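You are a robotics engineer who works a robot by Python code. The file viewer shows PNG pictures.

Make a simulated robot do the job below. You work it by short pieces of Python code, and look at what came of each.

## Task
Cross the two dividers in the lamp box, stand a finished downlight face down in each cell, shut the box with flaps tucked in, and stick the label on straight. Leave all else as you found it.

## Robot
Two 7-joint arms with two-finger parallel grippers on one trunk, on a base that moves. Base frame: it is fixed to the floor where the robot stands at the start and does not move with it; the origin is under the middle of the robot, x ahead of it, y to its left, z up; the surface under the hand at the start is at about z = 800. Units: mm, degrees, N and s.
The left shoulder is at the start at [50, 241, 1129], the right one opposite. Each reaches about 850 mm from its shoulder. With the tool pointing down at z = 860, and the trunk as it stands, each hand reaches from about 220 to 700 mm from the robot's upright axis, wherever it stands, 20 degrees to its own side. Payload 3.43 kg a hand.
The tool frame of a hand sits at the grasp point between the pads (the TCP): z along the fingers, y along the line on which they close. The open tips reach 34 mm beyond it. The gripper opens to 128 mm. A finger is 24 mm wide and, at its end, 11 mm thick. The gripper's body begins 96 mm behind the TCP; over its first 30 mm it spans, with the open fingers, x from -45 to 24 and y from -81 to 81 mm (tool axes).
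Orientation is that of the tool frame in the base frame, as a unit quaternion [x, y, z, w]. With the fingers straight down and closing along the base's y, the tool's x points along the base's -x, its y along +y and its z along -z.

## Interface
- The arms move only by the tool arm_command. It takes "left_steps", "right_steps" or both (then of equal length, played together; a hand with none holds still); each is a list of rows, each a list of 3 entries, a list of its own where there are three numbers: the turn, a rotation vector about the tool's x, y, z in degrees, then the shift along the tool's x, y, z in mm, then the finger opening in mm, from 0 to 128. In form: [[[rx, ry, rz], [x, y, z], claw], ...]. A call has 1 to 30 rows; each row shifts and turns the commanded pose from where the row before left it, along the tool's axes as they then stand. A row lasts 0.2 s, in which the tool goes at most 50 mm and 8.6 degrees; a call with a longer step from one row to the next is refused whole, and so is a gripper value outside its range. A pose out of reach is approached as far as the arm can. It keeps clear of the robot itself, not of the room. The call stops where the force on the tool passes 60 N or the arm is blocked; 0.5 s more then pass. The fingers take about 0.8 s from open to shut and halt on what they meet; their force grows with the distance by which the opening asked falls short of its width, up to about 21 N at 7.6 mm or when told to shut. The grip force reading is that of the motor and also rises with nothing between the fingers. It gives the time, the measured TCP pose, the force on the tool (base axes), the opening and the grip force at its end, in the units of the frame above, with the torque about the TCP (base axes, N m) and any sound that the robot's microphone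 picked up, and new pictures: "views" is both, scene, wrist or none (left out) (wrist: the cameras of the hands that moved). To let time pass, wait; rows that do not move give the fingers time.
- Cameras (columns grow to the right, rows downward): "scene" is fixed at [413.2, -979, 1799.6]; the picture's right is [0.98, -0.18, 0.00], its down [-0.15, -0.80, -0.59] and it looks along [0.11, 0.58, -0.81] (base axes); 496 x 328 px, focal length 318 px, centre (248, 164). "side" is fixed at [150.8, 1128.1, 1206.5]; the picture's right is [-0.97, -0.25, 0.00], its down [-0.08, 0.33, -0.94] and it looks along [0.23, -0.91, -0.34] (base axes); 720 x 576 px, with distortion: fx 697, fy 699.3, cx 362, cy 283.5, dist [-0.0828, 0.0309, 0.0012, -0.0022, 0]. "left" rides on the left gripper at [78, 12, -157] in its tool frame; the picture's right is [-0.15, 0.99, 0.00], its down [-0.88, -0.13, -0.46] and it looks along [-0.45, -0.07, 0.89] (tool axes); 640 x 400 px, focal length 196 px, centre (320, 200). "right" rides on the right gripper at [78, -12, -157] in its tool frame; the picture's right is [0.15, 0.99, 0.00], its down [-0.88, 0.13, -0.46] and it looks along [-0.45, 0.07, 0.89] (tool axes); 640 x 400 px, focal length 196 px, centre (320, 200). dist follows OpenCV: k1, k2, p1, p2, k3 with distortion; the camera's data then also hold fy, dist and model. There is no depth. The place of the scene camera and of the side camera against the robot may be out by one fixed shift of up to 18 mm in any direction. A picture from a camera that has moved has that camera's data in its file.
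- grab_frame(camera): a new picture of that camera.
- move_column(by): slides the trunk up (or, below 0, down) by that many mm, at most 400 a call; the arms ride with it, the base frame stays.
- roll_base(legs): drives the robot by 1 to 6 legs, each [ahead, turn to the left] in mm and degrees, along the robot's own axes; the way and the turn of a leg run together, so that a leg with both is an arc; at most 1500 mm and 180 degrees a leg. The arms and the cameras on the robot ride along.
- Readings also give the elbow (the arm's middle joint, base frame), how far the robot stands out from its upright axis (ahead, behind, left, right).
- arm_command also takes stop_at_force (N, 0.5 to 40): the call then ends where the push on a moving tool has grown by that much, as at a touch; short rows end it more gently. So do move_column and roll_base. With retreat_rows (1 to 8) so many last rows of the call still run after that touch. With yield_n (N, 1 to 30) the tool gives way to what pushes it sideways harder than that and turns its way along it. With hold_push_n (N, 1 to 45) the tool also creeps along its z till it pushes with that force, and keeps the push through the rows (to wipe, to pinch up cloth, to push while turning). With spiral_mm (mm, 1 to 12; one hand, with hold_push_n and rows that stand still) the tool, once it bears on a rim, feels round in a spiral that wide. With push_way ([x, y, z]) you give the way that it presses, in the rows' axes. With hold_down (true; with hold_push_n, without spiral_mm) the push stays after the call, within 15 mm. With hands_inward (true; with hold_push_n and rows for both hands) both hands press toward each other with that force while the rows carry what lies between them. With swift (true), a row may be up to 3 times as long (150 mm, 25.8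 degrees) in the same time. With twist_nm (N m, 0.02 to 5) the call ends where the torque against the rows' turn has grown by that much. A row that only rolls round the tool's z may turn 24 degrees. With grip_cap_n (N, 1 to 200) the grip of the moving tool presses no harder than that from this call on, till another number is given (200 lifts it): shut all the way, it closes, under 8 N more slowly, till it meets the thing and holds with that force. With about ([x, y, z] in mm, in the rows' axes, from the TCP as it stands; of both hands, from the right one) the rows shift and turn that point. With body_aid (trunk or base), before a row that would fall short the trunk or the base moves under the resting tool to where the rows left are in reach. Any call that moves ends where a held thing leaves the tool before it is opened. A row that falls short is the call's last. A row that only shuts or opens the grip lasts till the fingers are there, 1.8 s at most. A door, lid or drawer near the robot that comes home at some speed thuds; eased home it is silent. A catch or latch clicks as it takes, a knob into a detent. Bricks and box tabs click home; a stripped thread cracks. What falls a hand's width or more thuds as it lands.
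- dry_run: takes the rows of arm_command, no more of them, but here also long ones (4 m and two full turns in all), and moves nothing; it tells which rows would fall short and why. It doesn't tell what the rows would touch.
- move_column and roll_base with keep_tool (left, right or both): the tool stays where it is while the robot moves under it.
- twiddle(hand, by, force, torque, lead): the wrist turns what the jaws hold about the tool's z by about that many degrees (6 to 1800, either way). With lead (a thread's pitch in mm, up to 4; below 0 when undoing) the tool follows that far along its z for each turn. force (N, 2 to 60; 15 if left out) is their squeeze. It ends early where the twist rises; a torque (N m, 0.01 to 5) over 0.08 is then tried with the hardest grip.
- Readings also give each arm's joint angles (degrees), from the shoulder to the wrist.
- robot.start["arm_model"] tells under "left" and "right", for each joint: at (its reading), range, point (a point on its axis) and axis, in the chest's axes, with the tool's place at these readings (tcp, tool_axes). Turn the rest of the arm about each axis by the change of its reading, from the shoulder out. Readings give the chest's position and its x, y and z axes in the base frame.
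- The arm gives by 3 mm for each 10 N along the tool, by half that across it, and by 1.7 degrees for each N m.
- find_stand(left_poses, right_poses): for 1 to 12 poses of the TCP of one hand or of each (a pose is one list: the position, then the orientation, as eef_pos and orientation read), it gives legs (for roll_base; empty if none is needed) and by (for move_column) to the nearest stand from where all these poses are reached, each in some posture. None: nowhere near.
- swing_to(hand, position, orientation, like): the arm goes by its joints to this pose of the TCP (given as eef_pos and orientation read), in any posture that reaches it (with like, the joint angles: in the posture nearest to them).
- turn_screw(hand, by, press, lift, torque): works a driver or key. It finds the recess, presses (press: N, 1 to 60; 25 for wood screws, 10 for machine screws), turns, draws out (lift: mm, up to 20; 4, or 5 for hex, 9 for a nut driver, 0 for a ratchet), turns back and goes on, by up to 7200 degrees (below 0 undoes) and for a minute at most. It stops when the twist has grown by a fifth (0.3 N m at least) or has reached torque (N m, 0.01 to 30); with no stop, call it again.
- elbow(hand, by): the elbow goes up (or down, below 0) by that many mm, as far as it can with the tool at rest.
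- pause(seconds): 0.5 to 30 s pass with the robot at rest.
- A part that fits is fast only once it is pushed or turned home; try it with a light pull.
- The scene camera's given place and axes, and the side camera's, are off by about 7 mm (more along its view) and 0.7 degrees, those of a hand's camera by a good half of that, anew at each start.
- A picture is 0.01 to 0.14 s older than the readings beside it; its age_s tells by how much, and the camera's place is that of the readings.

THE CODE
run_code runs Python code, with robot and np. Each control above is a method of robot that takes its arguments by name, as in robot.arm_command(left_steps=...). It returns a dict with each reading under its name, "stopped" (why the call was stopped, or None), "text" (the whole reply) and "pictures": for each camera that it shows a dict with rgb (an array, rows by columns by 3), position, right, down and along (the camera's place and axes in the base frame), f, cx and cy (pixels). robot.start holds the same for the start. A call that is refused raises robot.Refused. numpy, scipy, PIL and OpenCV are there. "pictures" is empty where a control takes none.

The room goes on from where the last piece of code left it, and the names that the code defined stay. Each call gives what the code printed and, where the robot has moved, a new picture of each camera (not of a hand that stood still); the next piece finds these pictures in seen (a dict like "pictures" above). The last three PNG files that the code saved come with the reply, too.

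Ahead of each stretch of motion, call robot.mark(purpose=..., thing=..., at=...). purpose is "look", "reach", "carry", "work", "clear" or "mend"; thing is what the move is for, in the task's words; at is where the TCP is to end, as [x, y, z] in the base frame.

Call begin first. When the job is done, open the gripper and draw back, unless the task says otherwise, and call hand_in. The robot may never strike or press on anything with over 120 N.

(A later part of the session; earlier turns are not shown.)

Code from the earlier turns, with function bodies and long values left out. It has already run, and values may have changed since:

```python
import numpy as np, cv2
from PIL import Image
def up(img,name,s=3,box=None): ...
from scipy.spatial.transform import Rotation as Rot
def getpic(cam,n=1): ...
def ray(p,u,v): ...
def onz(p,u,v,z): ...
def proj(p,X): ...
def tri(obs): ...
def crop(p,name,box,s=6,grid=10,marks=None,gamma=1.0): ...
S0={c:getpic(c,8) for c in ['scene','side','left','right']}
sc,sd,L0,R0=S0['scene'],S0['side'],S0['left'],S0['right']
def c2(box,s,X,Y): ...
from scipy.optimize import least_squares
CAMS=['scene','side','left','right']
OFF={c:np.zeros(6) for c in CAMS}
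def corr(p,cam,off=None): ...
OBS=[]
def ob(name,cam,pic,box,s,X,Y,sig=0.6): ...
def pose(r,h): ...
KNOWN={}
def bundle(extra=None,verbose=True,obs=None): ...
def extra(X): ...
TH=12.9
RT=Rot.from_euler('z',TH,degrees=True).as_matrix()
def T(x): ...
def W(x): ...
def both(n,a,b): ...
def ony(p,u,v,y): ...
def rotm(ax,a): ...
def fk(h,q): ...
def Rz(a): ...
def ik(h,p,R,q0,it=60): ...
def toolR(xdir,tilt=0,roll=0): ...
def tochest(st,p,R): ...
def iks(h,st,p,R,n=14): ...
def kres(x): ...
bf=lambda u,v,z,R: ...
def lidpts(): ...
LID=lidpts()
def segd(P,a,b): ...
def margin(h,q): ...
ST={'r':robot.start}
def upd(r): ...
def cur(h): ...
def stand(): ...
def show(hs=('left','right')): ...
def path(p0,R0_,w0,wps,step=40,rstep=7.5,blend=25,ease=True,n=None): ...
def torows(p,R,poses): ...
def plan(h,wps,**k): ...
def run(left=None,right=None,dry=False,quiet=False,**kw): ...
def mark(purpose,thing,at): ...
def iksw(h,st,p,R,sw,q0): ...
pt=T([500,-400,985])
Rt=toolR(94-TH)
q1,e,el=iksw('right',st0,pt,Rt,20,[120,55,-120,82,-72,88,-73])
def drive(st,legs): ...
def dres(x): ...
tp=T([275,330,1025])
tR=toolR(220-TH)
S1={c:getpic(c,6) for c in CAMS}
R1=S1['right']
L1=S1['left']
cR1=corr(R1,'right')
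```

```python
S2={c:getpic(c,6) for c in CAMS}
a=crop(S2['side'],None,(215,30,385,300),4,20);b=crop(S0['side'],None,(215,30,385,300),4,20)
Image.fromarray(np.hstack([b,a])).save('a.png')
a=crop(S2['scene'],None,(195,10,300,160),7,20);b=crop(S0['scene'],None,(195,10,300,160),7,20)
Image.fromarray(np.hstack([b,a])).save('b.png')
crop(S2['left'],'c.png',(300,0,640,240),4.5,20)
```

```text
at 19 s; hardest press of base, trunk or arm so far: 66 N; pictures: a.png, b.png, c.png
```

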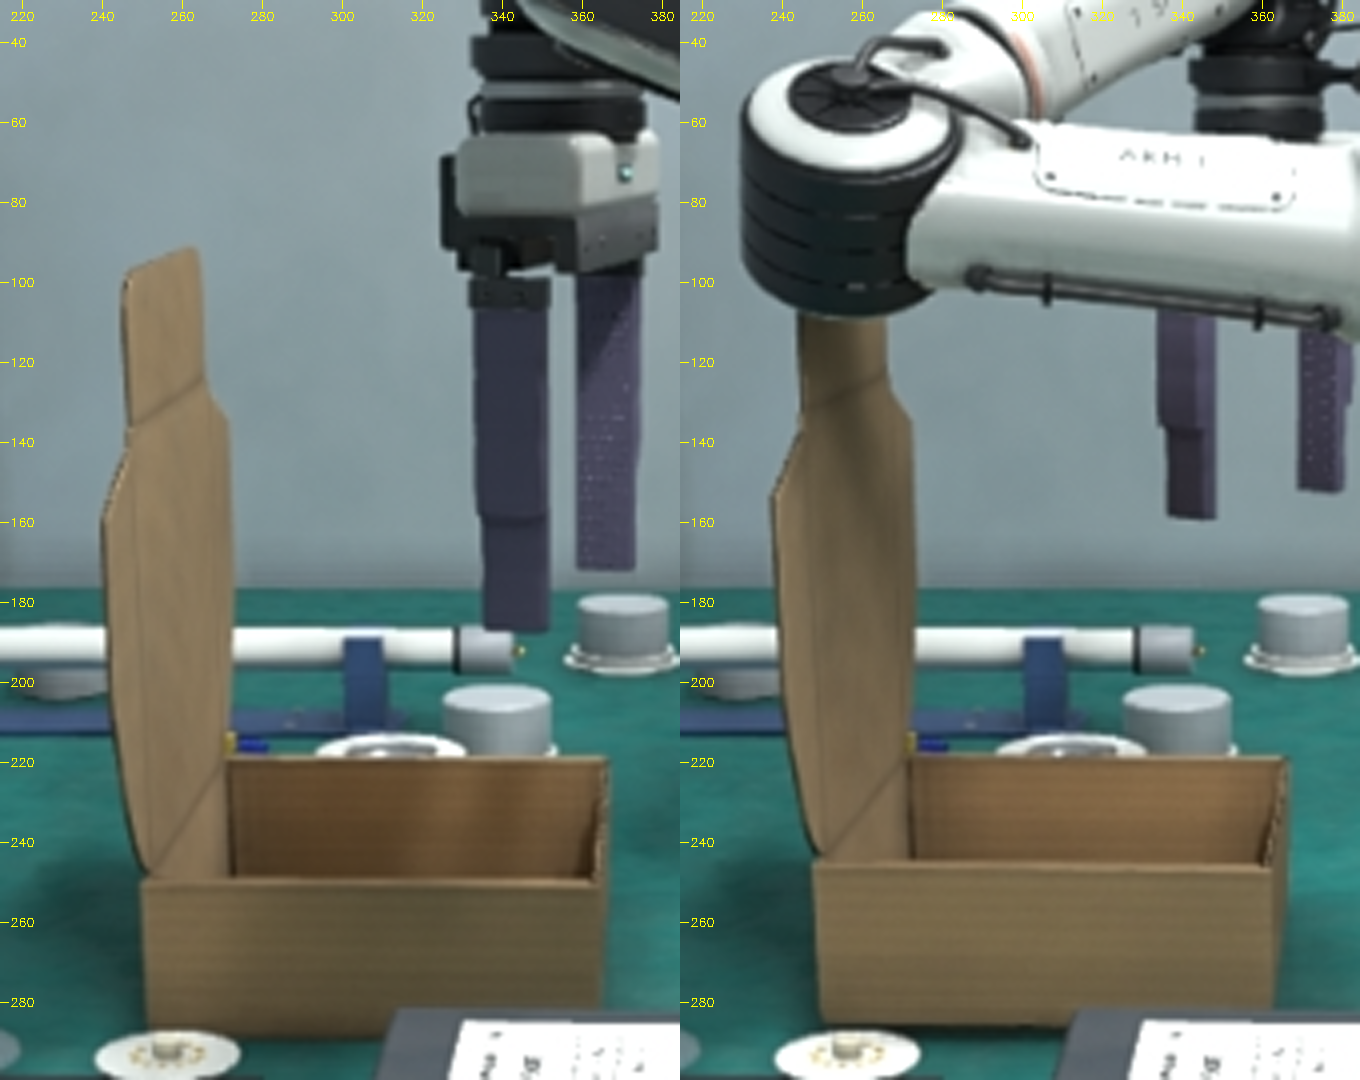

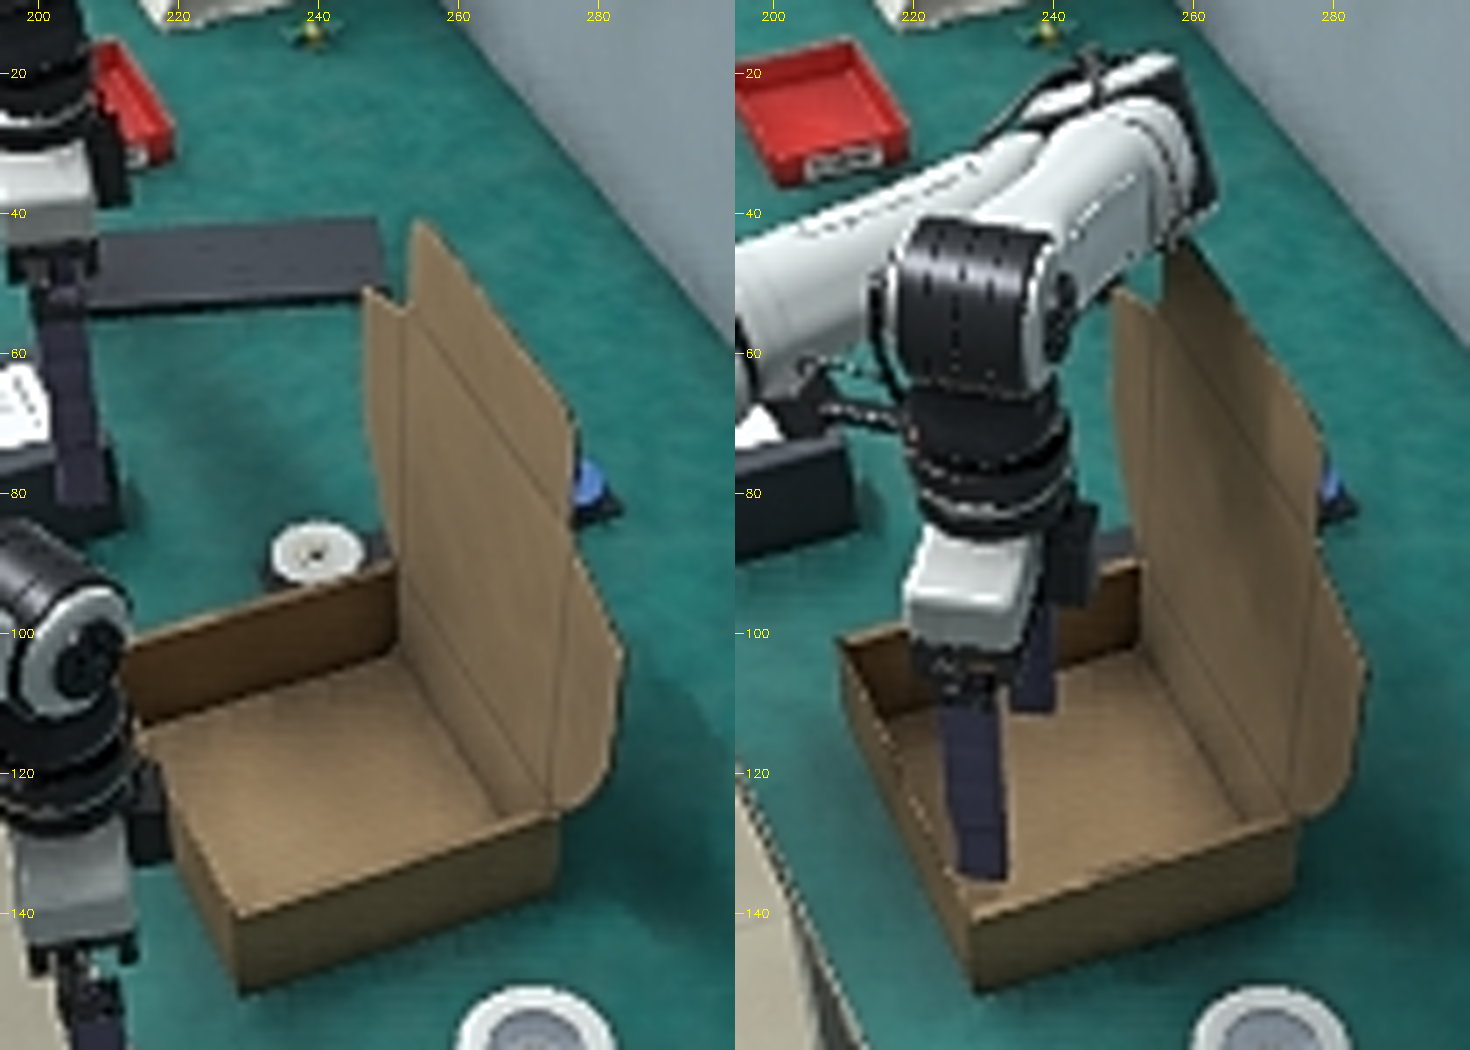

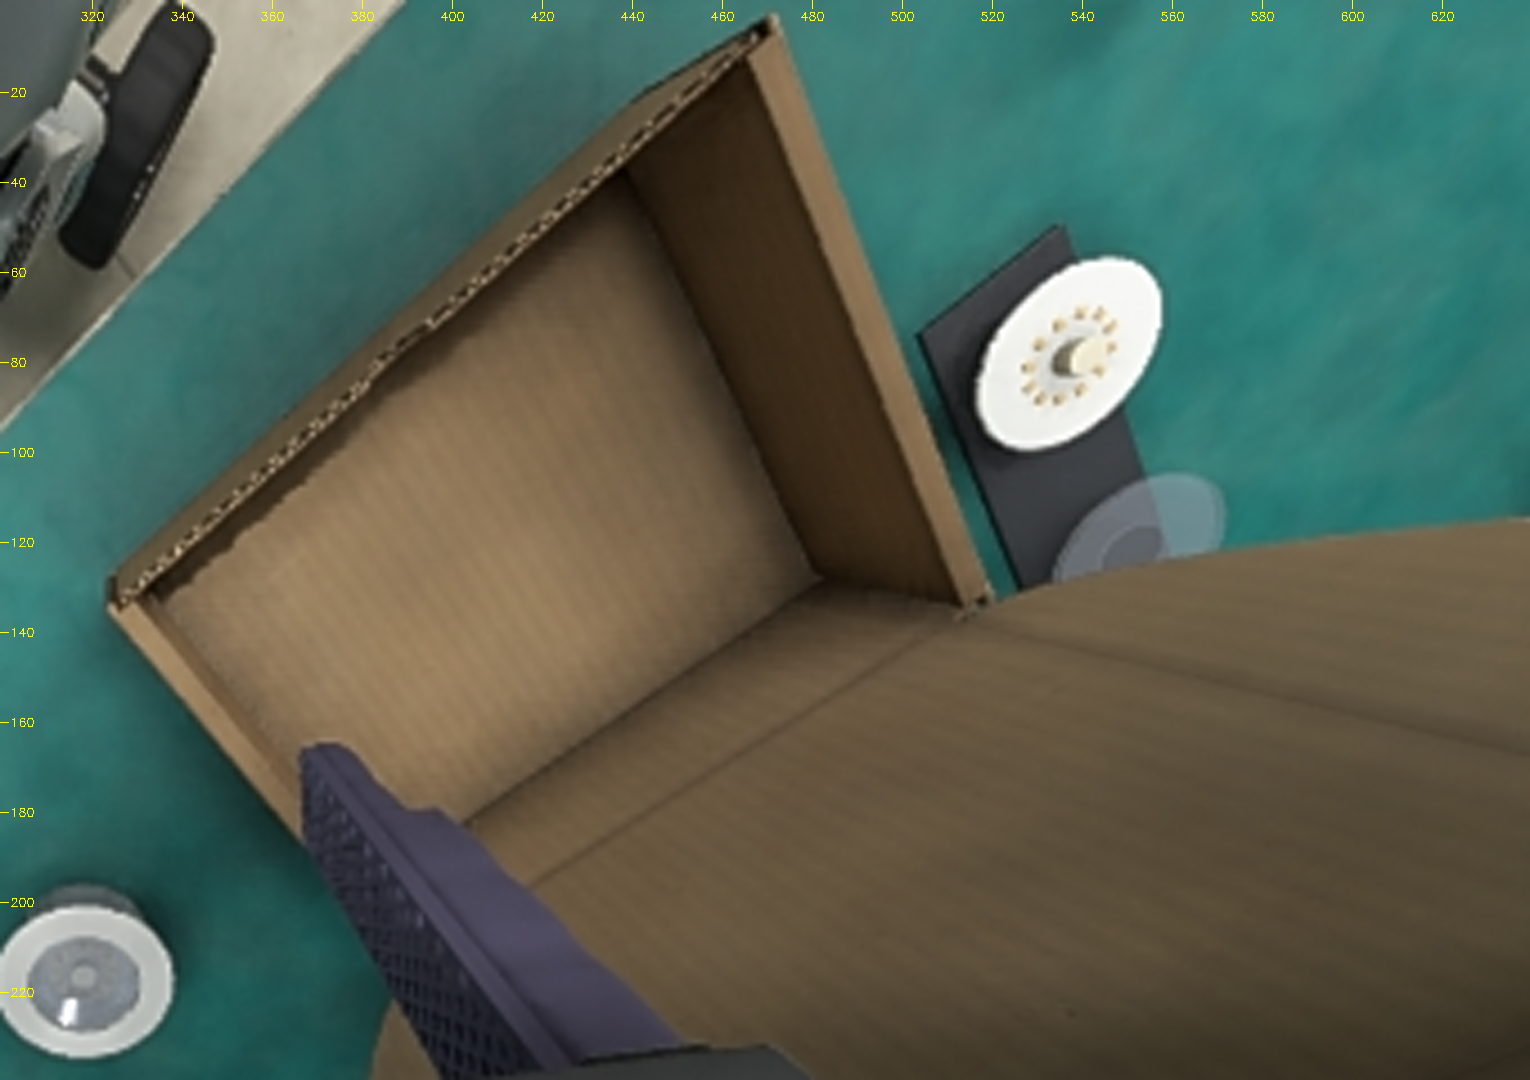

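```python
p,_=cur('left')
mark('mend','left elbow off the box lid',p+[0,0,70])
r=upd(robot.move_column(by=70))
show()
S3={c:getpic(c,4) for c in ['side','scene']}
a=crop(S3['side'],None,(215,0,385,300),3.5,20);b=crop(S0['side'],None,(215,0,385,300),3.5,20)
Image.fromarray(np.hstack([b,a])).save('a.png')
```

```text
t 20.8 stopped: None stand [  49.9 -170.5  -73.7 1198.8]
left p [ 441.4 -343.5 1096.5] z [0.004, -0.002, -1.0] x [-0.83, 0.557, -0.004] w 100.0 gf 0.1 F [0.1 0.1 0.1] M [0.04, -0.02, 0.0] q [118.7, 83.6, -87.7, 133.9, -65.7, 109.4, -85.4] el [ 602.4 -115.1 1223.5]
right p [-199.  -760.3 1053.7] z [-0.002, 0.002, -1.0] x [0.94, 0.342, -0.001] w 128.1 gf 0.0 F [ 1.  -0.3  1.4] M [0.0, -0.01, 0.01] q [125.8, 55.0, -126.7, 82.3, -69.7, 87.0, -73.8] el [-359.4 -506.6 1300.6]
>> the left forearm leant on something, up to 20 N
>> hardest press of base, trunk or arm so far: 66 N
>> stops so far: 1
at 21 s; hardest press of base, trunk or arm so far: 66 N; pictures: scene, right, left, side, a.png
```

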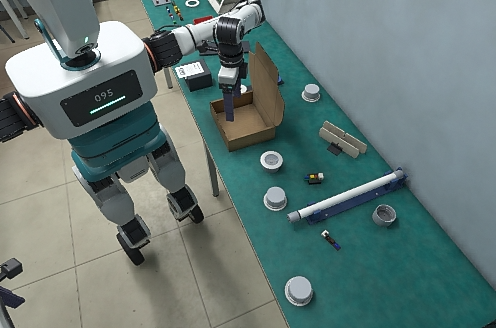

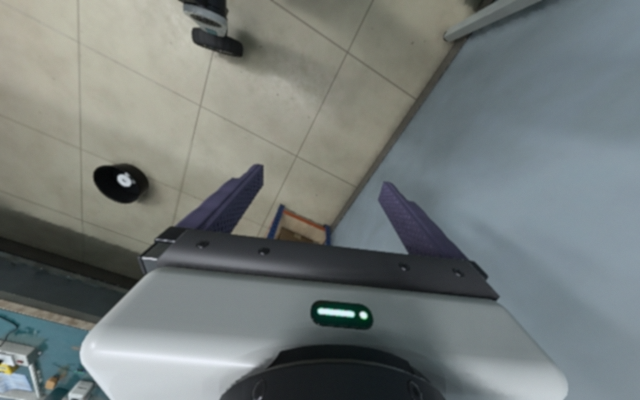

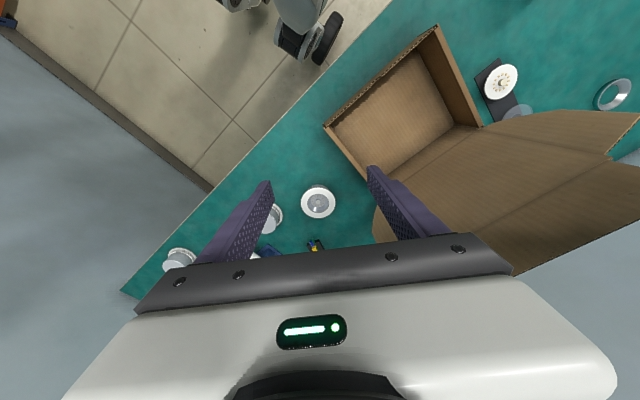

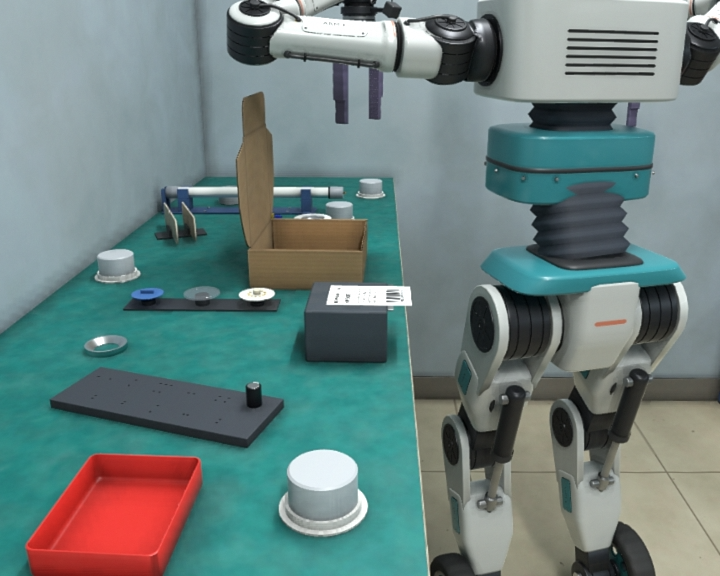

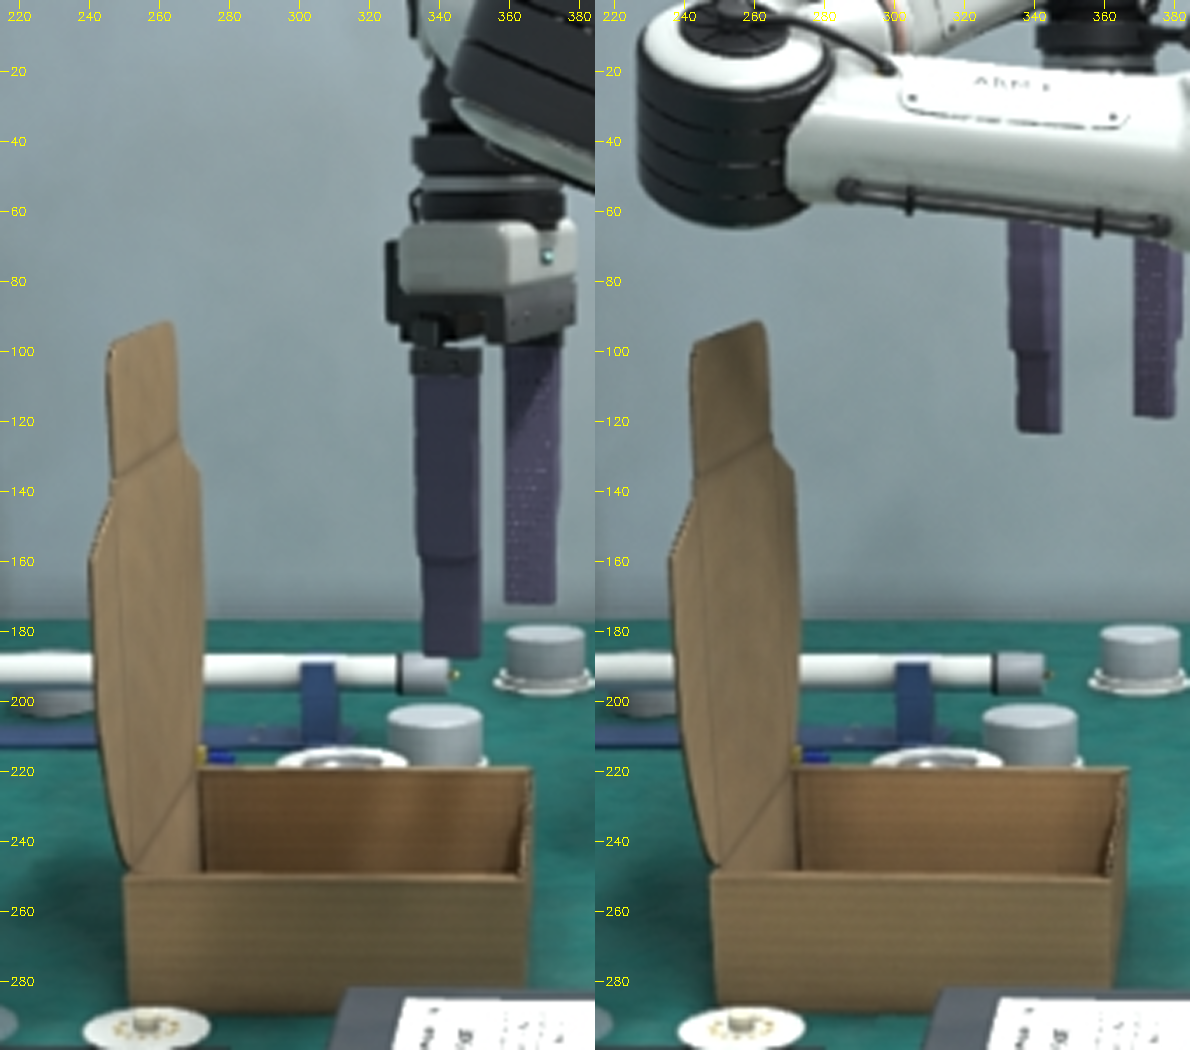

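```python
st=stand()
def dres(x): 
    e=drive(st,[[x[0],0],[x[1],20-st[2]]])[-1];return [e[0]-175,e[1]+250]
x=least_squares(dres,[20,150]).x;print(x)
def armpts(h):
    q=ST['r'][h+'_joint angles'];p,R,pts,_=fk(h,q)
    return [(pts[1],pts[3],62),(pts[3],pts[5],60),(pts[5],p-96*R[:,2],50),(p-110*R[:,2]-70*R[:,1],p-110*R[:,2]+70*R[:,1],35),(p-96*R[:,2]-64*R[:,1],p+34*R[:,2]-64*R[:,1],20),(p-96*R[:,2]+64*R[:,1],p+34*R[:,2]+64*R[:,1],20),(p-157*R[:,2],p+R@[78,0,-157],25)]
worst={}
for u,v,h_ in drive(st,[[x[0],0],[x[1],20-st[2]]]):
    for h in('left','right'):
        for i,(a,b,rad) in enumerate(armpts(h)):
            f=lambda a:Rz(h_)@a+[u,v,st[3]]
            d=segd(LID,f(a),f(b))-rad;worst[h,i]=min(worst.get((h,i),1e9),round(d))
print(worst)
assert min(worst.values())>30
mark('reach','divider',[782,-455,1054])
r=upd(robot.roll_base(legs=[[round(x[0],1),0],[round(x[1],1),round(20-st[2],1)]]))
show()
```

```text
[ 19.7 150.1]
{('left', 0): 44, ('left', 1): 46, ('left', 2): 85, ('left', 3): 102, ('left', 4): 87, ('left', 5): 86, ('left', 6): 151, ('right', 0): 284, ('right', 1): 228, ('right', 2): 172, ('right', 3): 171, ('right', 4): 139, ('right', 5): 211, ('right', 6): 161}
t 25.7 stopped: None stand [ 173.7 -250.1   19.9 1196.9]
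left p [ 319.9  153.8 1096.6] z [0.002, 0.005, -1.0] x [-0.496, -0.868, -0.006] w 100.0 gf 0.0 F [0.2 0.3 0.1] M [0.02, -0.01, -0.02] q [118.6, 83.5, -87.6, 133.7, -65.7, 109.4, -85.3] el [  76.9  293.4 1222. ]
right p [ 781.3 -455.3 1053.7] z [0.0, 0.0, -1.0] x [-0.41, 0.912, 0.0] w 128.1 gf 0.1 F [-0.7  0.4 -0.1] M [-0.02, -0.02, 0.0] q [125.7, 55.0, -126.6, 82.2, -69.8, 87.0, -73.9] el [ 541.5 -633.9 1298.6]
>> hardest press of base, trunk or arm so far: 66 N
>> stops so far: 1
at 26 s; hardest press of base, trunk or arm so far: 66 N; pictures: scene, right, left, side
```

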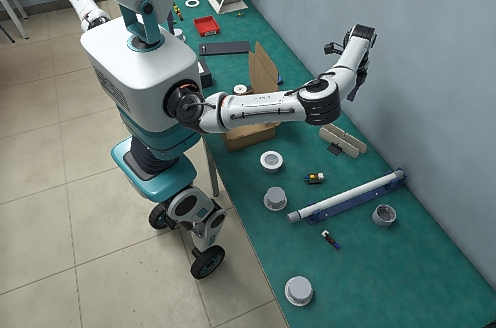

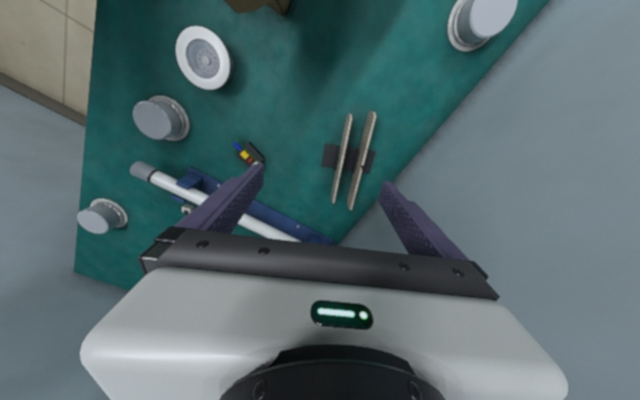

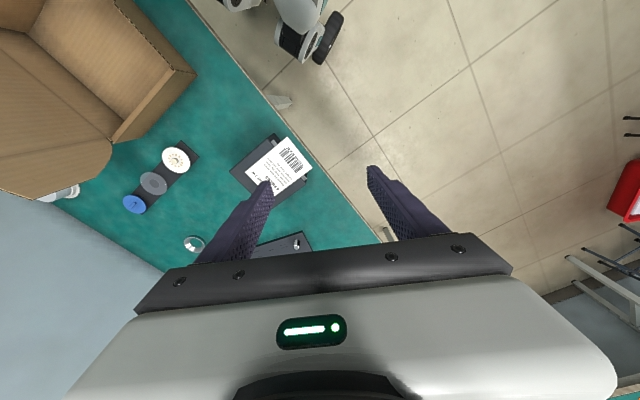

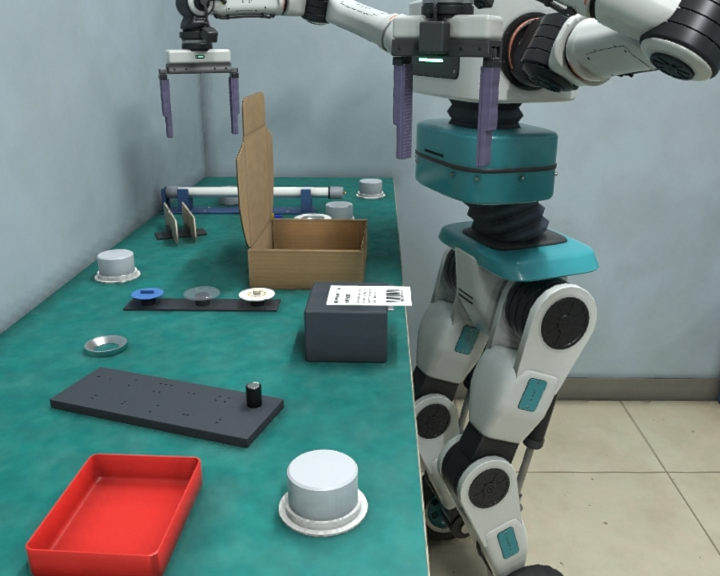

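```python
S4={c:getpic(c,6) for c in CAMS}
R4=S4['right'];L4=S4['left'];P4={h:pose(ST['r'],h) for h in('left','right')}
crop(R4,'a.png',(310,100,395,220),11,10)
crop(R4,'b.png',(60,0,540,250),3.2,20)
crop(L4,'c.png',(0,0,330,230),4.8,20)
```

```text
at 26 s; hardest press of base, trunk or arm so far: 66 N; pictures: a.png, b.png, c.png
```

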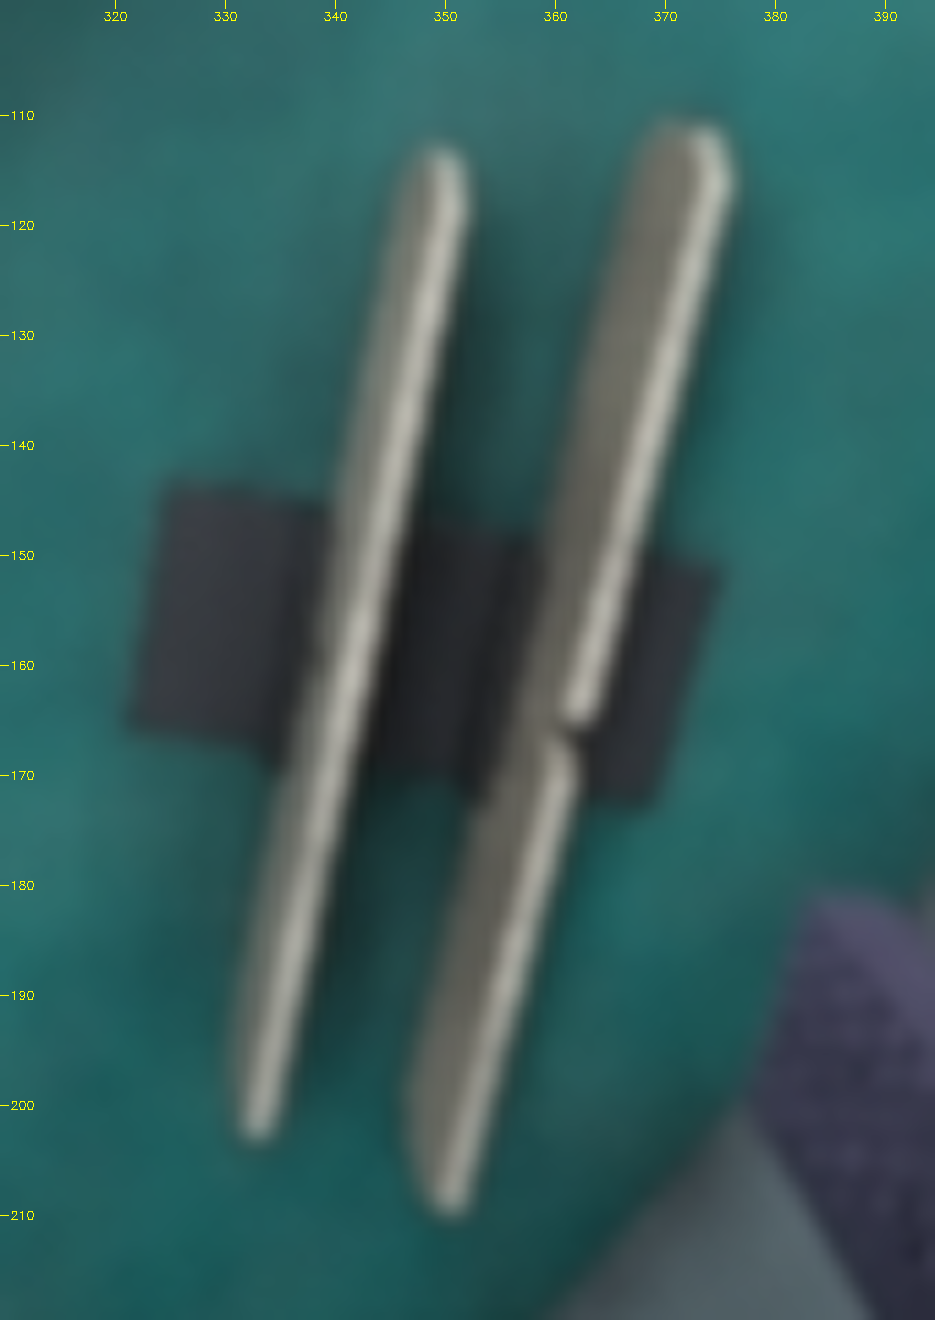

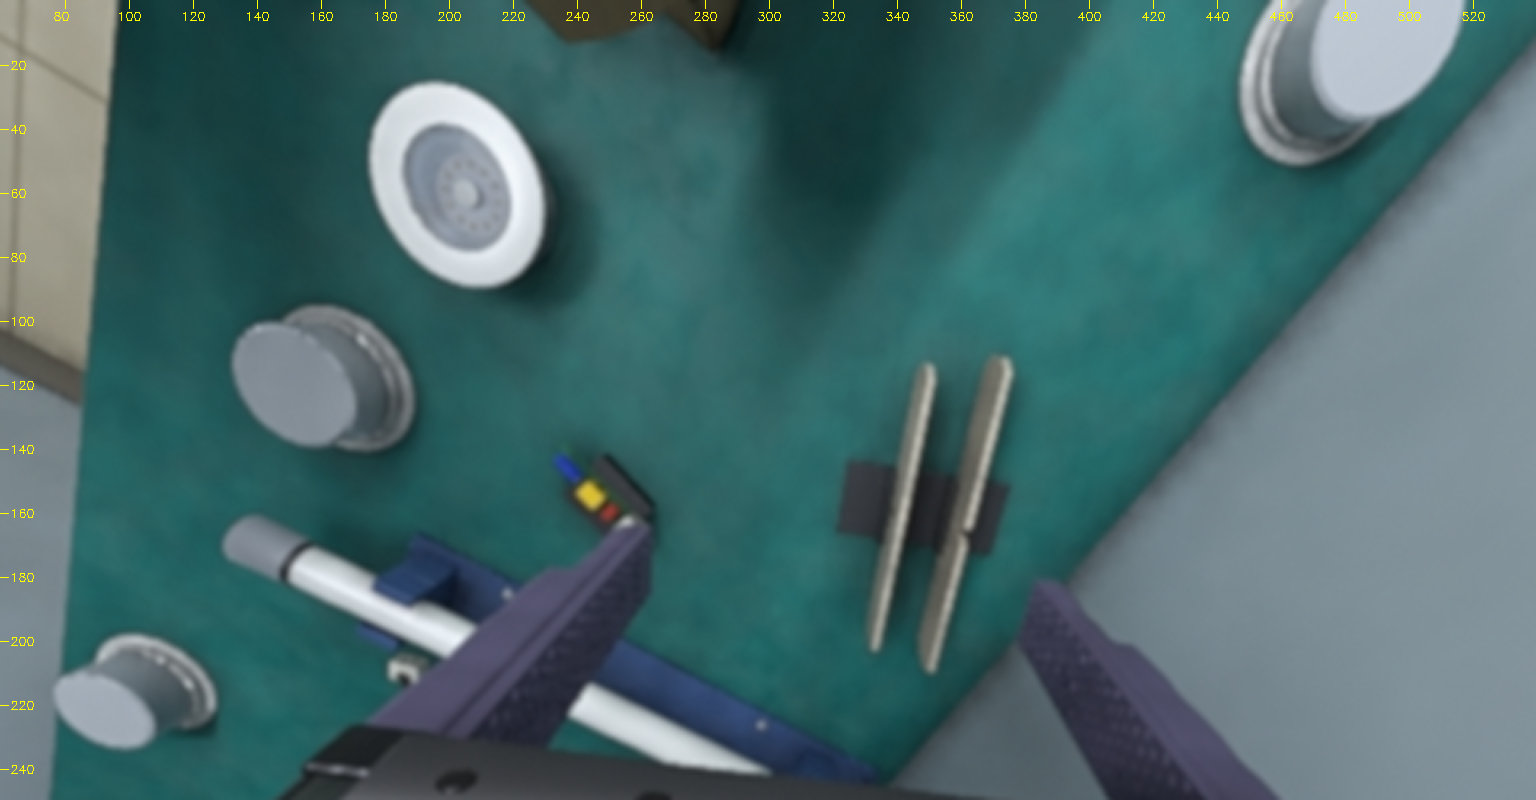

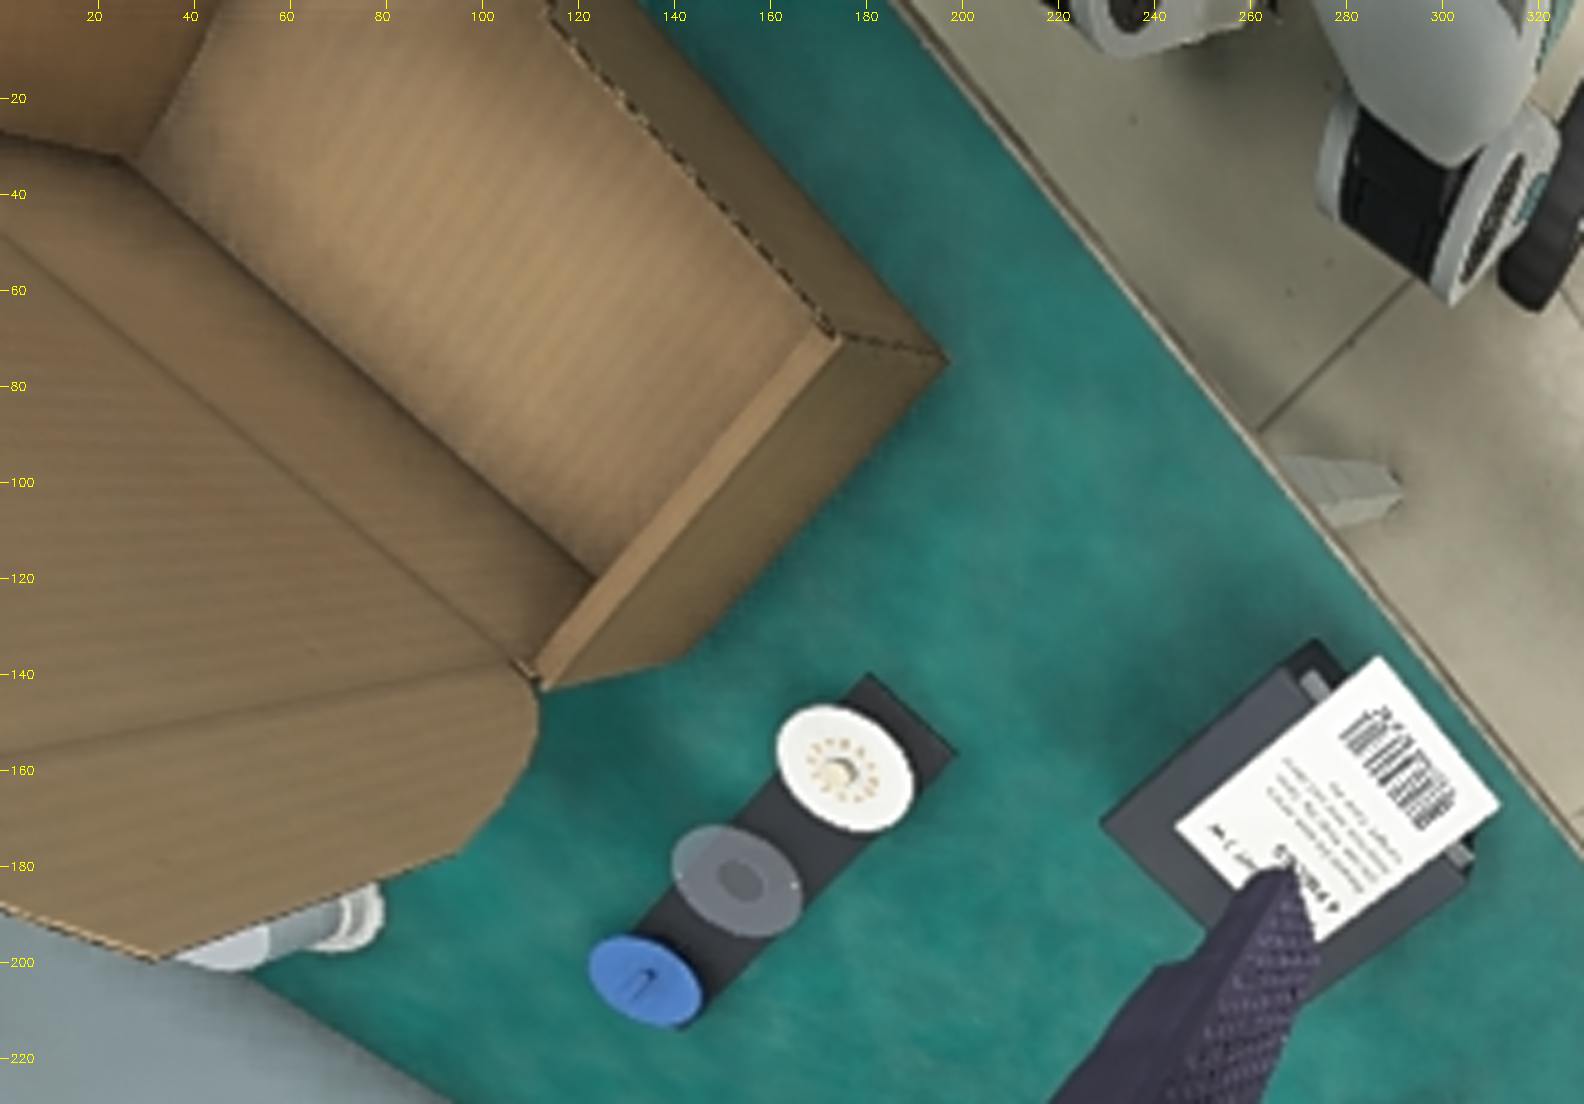

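```python
B=((310,100),11)
for n,a in dict(rkFL=(163,480),rkFR=(123,730),rkBL=(724,567),rkBR=(655,812),fslot=(572,738),fR=(452,1208),fL=(718,183),nR=(258,1133),nL=(452,205)).items(): ob(n,'right',R4,*B,*a,0.6)
B=((60,0),3.2)
for n,a in dict(d2t=(294,384),d1t=(104,710),upc=(457,186)).items(): ob(n,'right',R4,*B,*a,0.6)
B=((330,0),5)
for n,a in dict(rkFL=(1137,594),rkFR=(1128,728),nR=(1416,888),nL=(1548,318),upc=(477,561),bFRb=(58,63)).items(): ob(n,'right',R1,*B,*a,0.8)
B=((310,112),18)
for n,a in dict(rkFL=(305,665),rkFR=(487,785),fslot=(637,367),fR=(1015,596),fL=(300,165),nR=(868,679),nL=(228,287)).items(): ob(n,'scene',sc,*B,*a,0.5)
ob('upc','scene',sc,(200,30),7,501,907,.4)
B=((140,185),14)
for n,a in dict(rkFL=(938,683),rkFR=(885,607),rkBL=(243,760),rkBR=(205,678),fslot=(412,368),fR=(341,252),fL=(497,478),nR=(596,241),nL=(752,440)).items(): ob(n,'side',sd,*B,*a,0.6)
B=((0,0),4.8)
for n,a in dict(stripFR=(869,673),stripFL=(958,752),led=(845,768),dif=(737,881),lFR=(1378,655),lFL=(1500,804),lBR=(1175,826),dBR=(1100,822),dFR=(1288,668),dFRb=(1316,638)).items(): ob(n,'left',L4,*B,*a,0.7)
B=((0,80),5)
for n,a in dict(bFLb=(623,239),bFLt=(420,264),bBLt=(510,768),bBLb=(662,678),led=(818,699),dif=(821,853),stripFR=(786,598),stripFL=(907,628),lFR=(1086,254),lFL=(1337,340),lBR=(1048,579),dBR=(985,622),dFR=(1010,340),d3t=(496,1089)).items(): ob(n,'left',L1,*B,*a,0.7)
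off,X=bundle(extra,verbose=False)
for c in CAMS: OFF[c]=off[c];print(c,off[c].round(2).tolist())
for n in X: print(n,T(X[n]))
def resid():
    XX={**X,**KNOWN};out={}
    for n,c,pic,u,v,s in OBS:
        if n in XX: out.setdefault((c,id(pic)%9973),[]).append(proj(corr(pic,c),XX[n])[0]-[u,v])
    for k,v in out.items(): print(k,len(v),np.mean(v,0).round(2).tolist(),np.sqrt(np.mean(np.square(v))).round(2))
resid()
for a,b in(('fL','fR'),('nL','nR')):
    d=T(X[a]-X[b]);print(np.degrees(np.arctan2(d[1],d[0])),np.linalg.norm(d),T(X[a]+X[b])/2)
```

```text
scene [-0.4, -0.05, 0.1, 6.1, 2.32, 3.5]
side [0.52, 0.16, -0.2, -4.46, -3.51, 17.42]
left [0.17, 0.61, 0.13, -1.92, 0.34, -0.28]
right [0.32, -0.21, 0.15, -2.65, 3.81, -6.82]
bBLb [622.8 -88.7 799.2]
bBLt [620.5 -87.5 869.3]
bFLb [425.3 -86.7 800. ]
bFLt [424.9 -86.4 869.2]
bFRb [ 424.4 -316.4  800.2]
bFRt [ 424.4 -316.3  869.1]
d1t [ 423.7 -884.2  838.8]
d2t [ 495.6 -579.   839.1]
d3t [ 883.3 -156.7  838.9]
d4t [450.9 508.8 839. ]
dBL [497.9 198.3 870.9]
dBR [495.5  81.2 871. ]
dBRb [494.3  80.8 800. ]
dFL [389.9 199.  870.9]
dFR [388.6  83.4 871. ]
dFRb [389.3  81.9 800.1]
dif [688.3 -10.2 818.6]
fL [ 827.6 -361.   854.8]
fR [ 901.9 -530.2  852.4]
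fslot [ 864.2 -443.4  852.6]
lBL [471.  178.2 873.3]
lBR [470.1 101.5 873.6]
lFL [356.6 179.1 873.1]
lFR [355.8 103.4 873.5]
led [597.4  -9.8 818.5]
nL [ 794.7 -386.   853.3]
nR [ 860.5 -537.   852.9]
rkBL [ 886.2 -408.6  797.9]
rkBR [ 906.3 -454.7  798.7]
rkFL [ 785.9 -453.2  799. ]
rkFR [ 805.3 -497.6  799.8]
stripFL [561.2  13.7 800.6]
stripFR [563.  -34.3 801. ]
upc [ 545.8 -439.2  840.4]
('left', 6921) 23 [0.01, -0.01] 0.33
('side', 7825) 32 [-0.07, 0.02] 0.39
('scene', 7431) 21 [-0.02, -0.01] 0.26
('right', 5257) 14 [-0.03, -0.15] 0.64
('right', 3416) 12 [-0.03, 0.02] 0.2
('right', 3529) 6 [0.19, -0.05] 0.24
('left', 9617) 10 [0.04, 0.09] 0.29
('left', 8478) 14 [-0.07, -0.01] 0.33
113.71428384785868 184.79340199764388 [ 864.7 -445.6  853.6]
113.54950369638014 164.7988745428929 [ 827.6 -461.5  853.1]
at 26 s; hardest press of base, trunk or arm so far: 66 N; pictures: none, as the robot has not moved
```

```python
dD=np.array([np.cos(np.radians(113.6)),np.sin(np.radians(113.6)),0]);nD=np.array([dD[1],-dD[0],0])
cF=np.array([864.5,-444.6,853.]);cN=np.array([827.6,-461.2,853.])
g=cF+22*dD;Rg=toolR(113.6)
rows=plan('right',[([g[0],g[1],902],Rg,26)])
run(right=rows,dry=True)
mark('reach','long divider',[g[0],g[1],860])
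r=run(right=rows)
R5=getpic('right',4)
cp=corr(R5,'right');p,R=cur('right')
crop(R5,'a.png',(220,20,440,250),5.5,20,marks=[proj(cp,[W(cF+92*dD),W(cF-92*dD)]),proj(cp,W(cF)),proj(cp,[W(cN+82*dD),W(cN-82*dD)])])
```

```text
dry 6 every row is in reach
t 27.3 stopped: None stand [ 175.6 -250.5   19.9 1198.3]
right p [ 856.9 -424.3  903.4] z [-0.003, -0.0, -1.0] x [-0.396, 0.918, 0.001] w 26.1 gf 0.1 F [-0.1  0.2  0.4] M [-0.03, 0.0, -0.05] q [97.6, 41.1, -120.3, 56.1, -70.4, 72.8, -82.8] el [ 601.  -553.8 1219.7]
>> right joints allow a turn about the tool's z of: [260.0, -90.0]
>> hardest press of base, trunk or arm so far: 66 N
>> stops so far: 1
at 27 s; hardest press of base, trunk or arm so far: 66 N; pictures: scene, right, side, a.png
```

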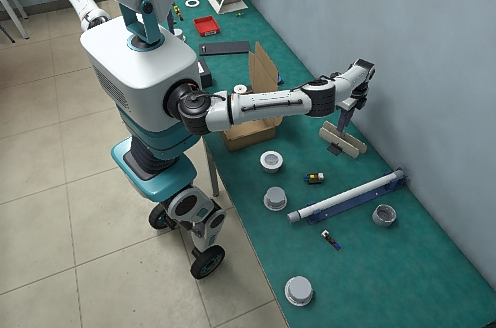

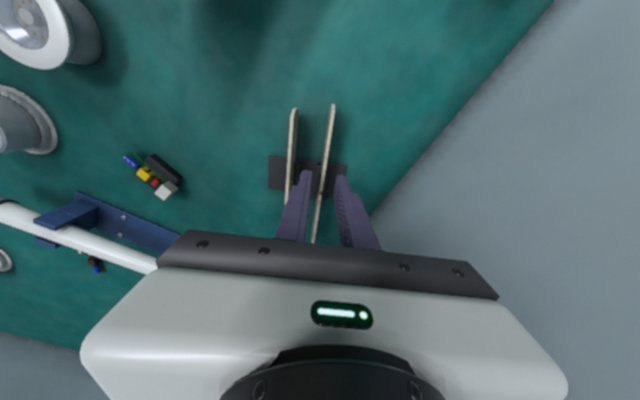

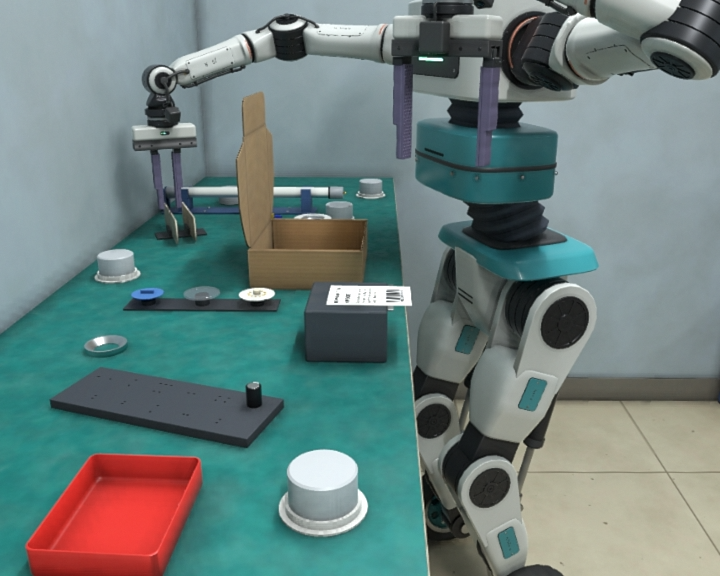

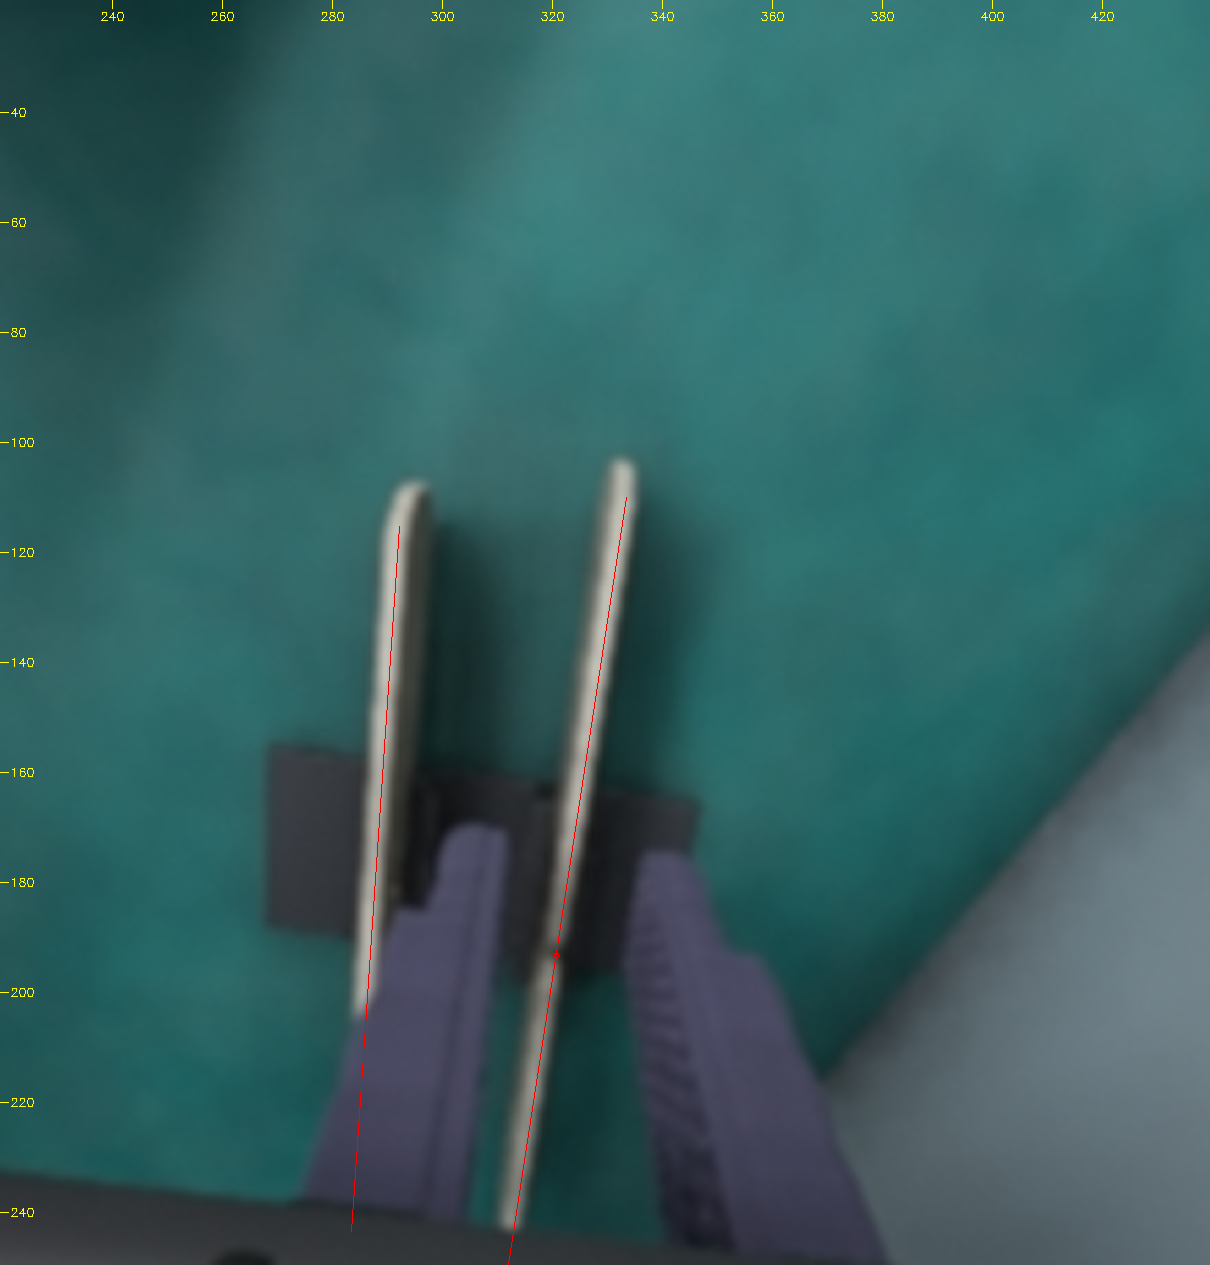

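```python
def hold(h,w,n=1): return [[[0,0,0],[0,0,0],w]]*n
cF=cF-0.4*nD;g=cF+22*dD
rows=plan('right',[([g[0],g[1],860],Rg,20)],step=20)+hold('right',0,1)
r=run(right=rows)
R6=getpic('right',4)
cp=corr(R6,'right')
crop(R6,'a.png',(220,20,440,250),5,20,marks=[proj(cp,[W(cF+92*dD),W(cF-92*dD)]),proj(cp,W(cF)),proj(cp,[W(cN+82*dD),W(cN-82*dD)])])
pg,Rgr=cur('right')
print('divider centre in tool',Rgr.T@(cF-pg),Rgr.T@dD*100,Rgr.T@[0,0,100])
```

```text
t 29.2 stopped: None stand [ 175.7 -250.5   19.9 1198.3]
right p [ 853.1 -424.7  858.7] z [0.005, -0.004, -1.0] x [-0.405, 0.914, -0.005] w 2.1 gf 20.7 F [ 0.3 -0.2 -0.1] M [0.0, 0.0, 0.01] q [92.6, 40.3, -120.2, 55.1, -71.3, 68.2, -83.0] el [ 602.7 -553.3 1200.8]
>> right joints allow a turn about the tool's z of: [260.0, -90.0]
>> hardest press of base, trunk or arm so far: 66 N
>> stops so far: 1
divider centre in tool [-22.8   1.9   5.8] [100.    0.5  -0.5] [  -0.5    0.3 -100. ]
at 29 s; hardest press of base, trunk or arm so far: 66 N; pictures: scene, right, side, a.png
```

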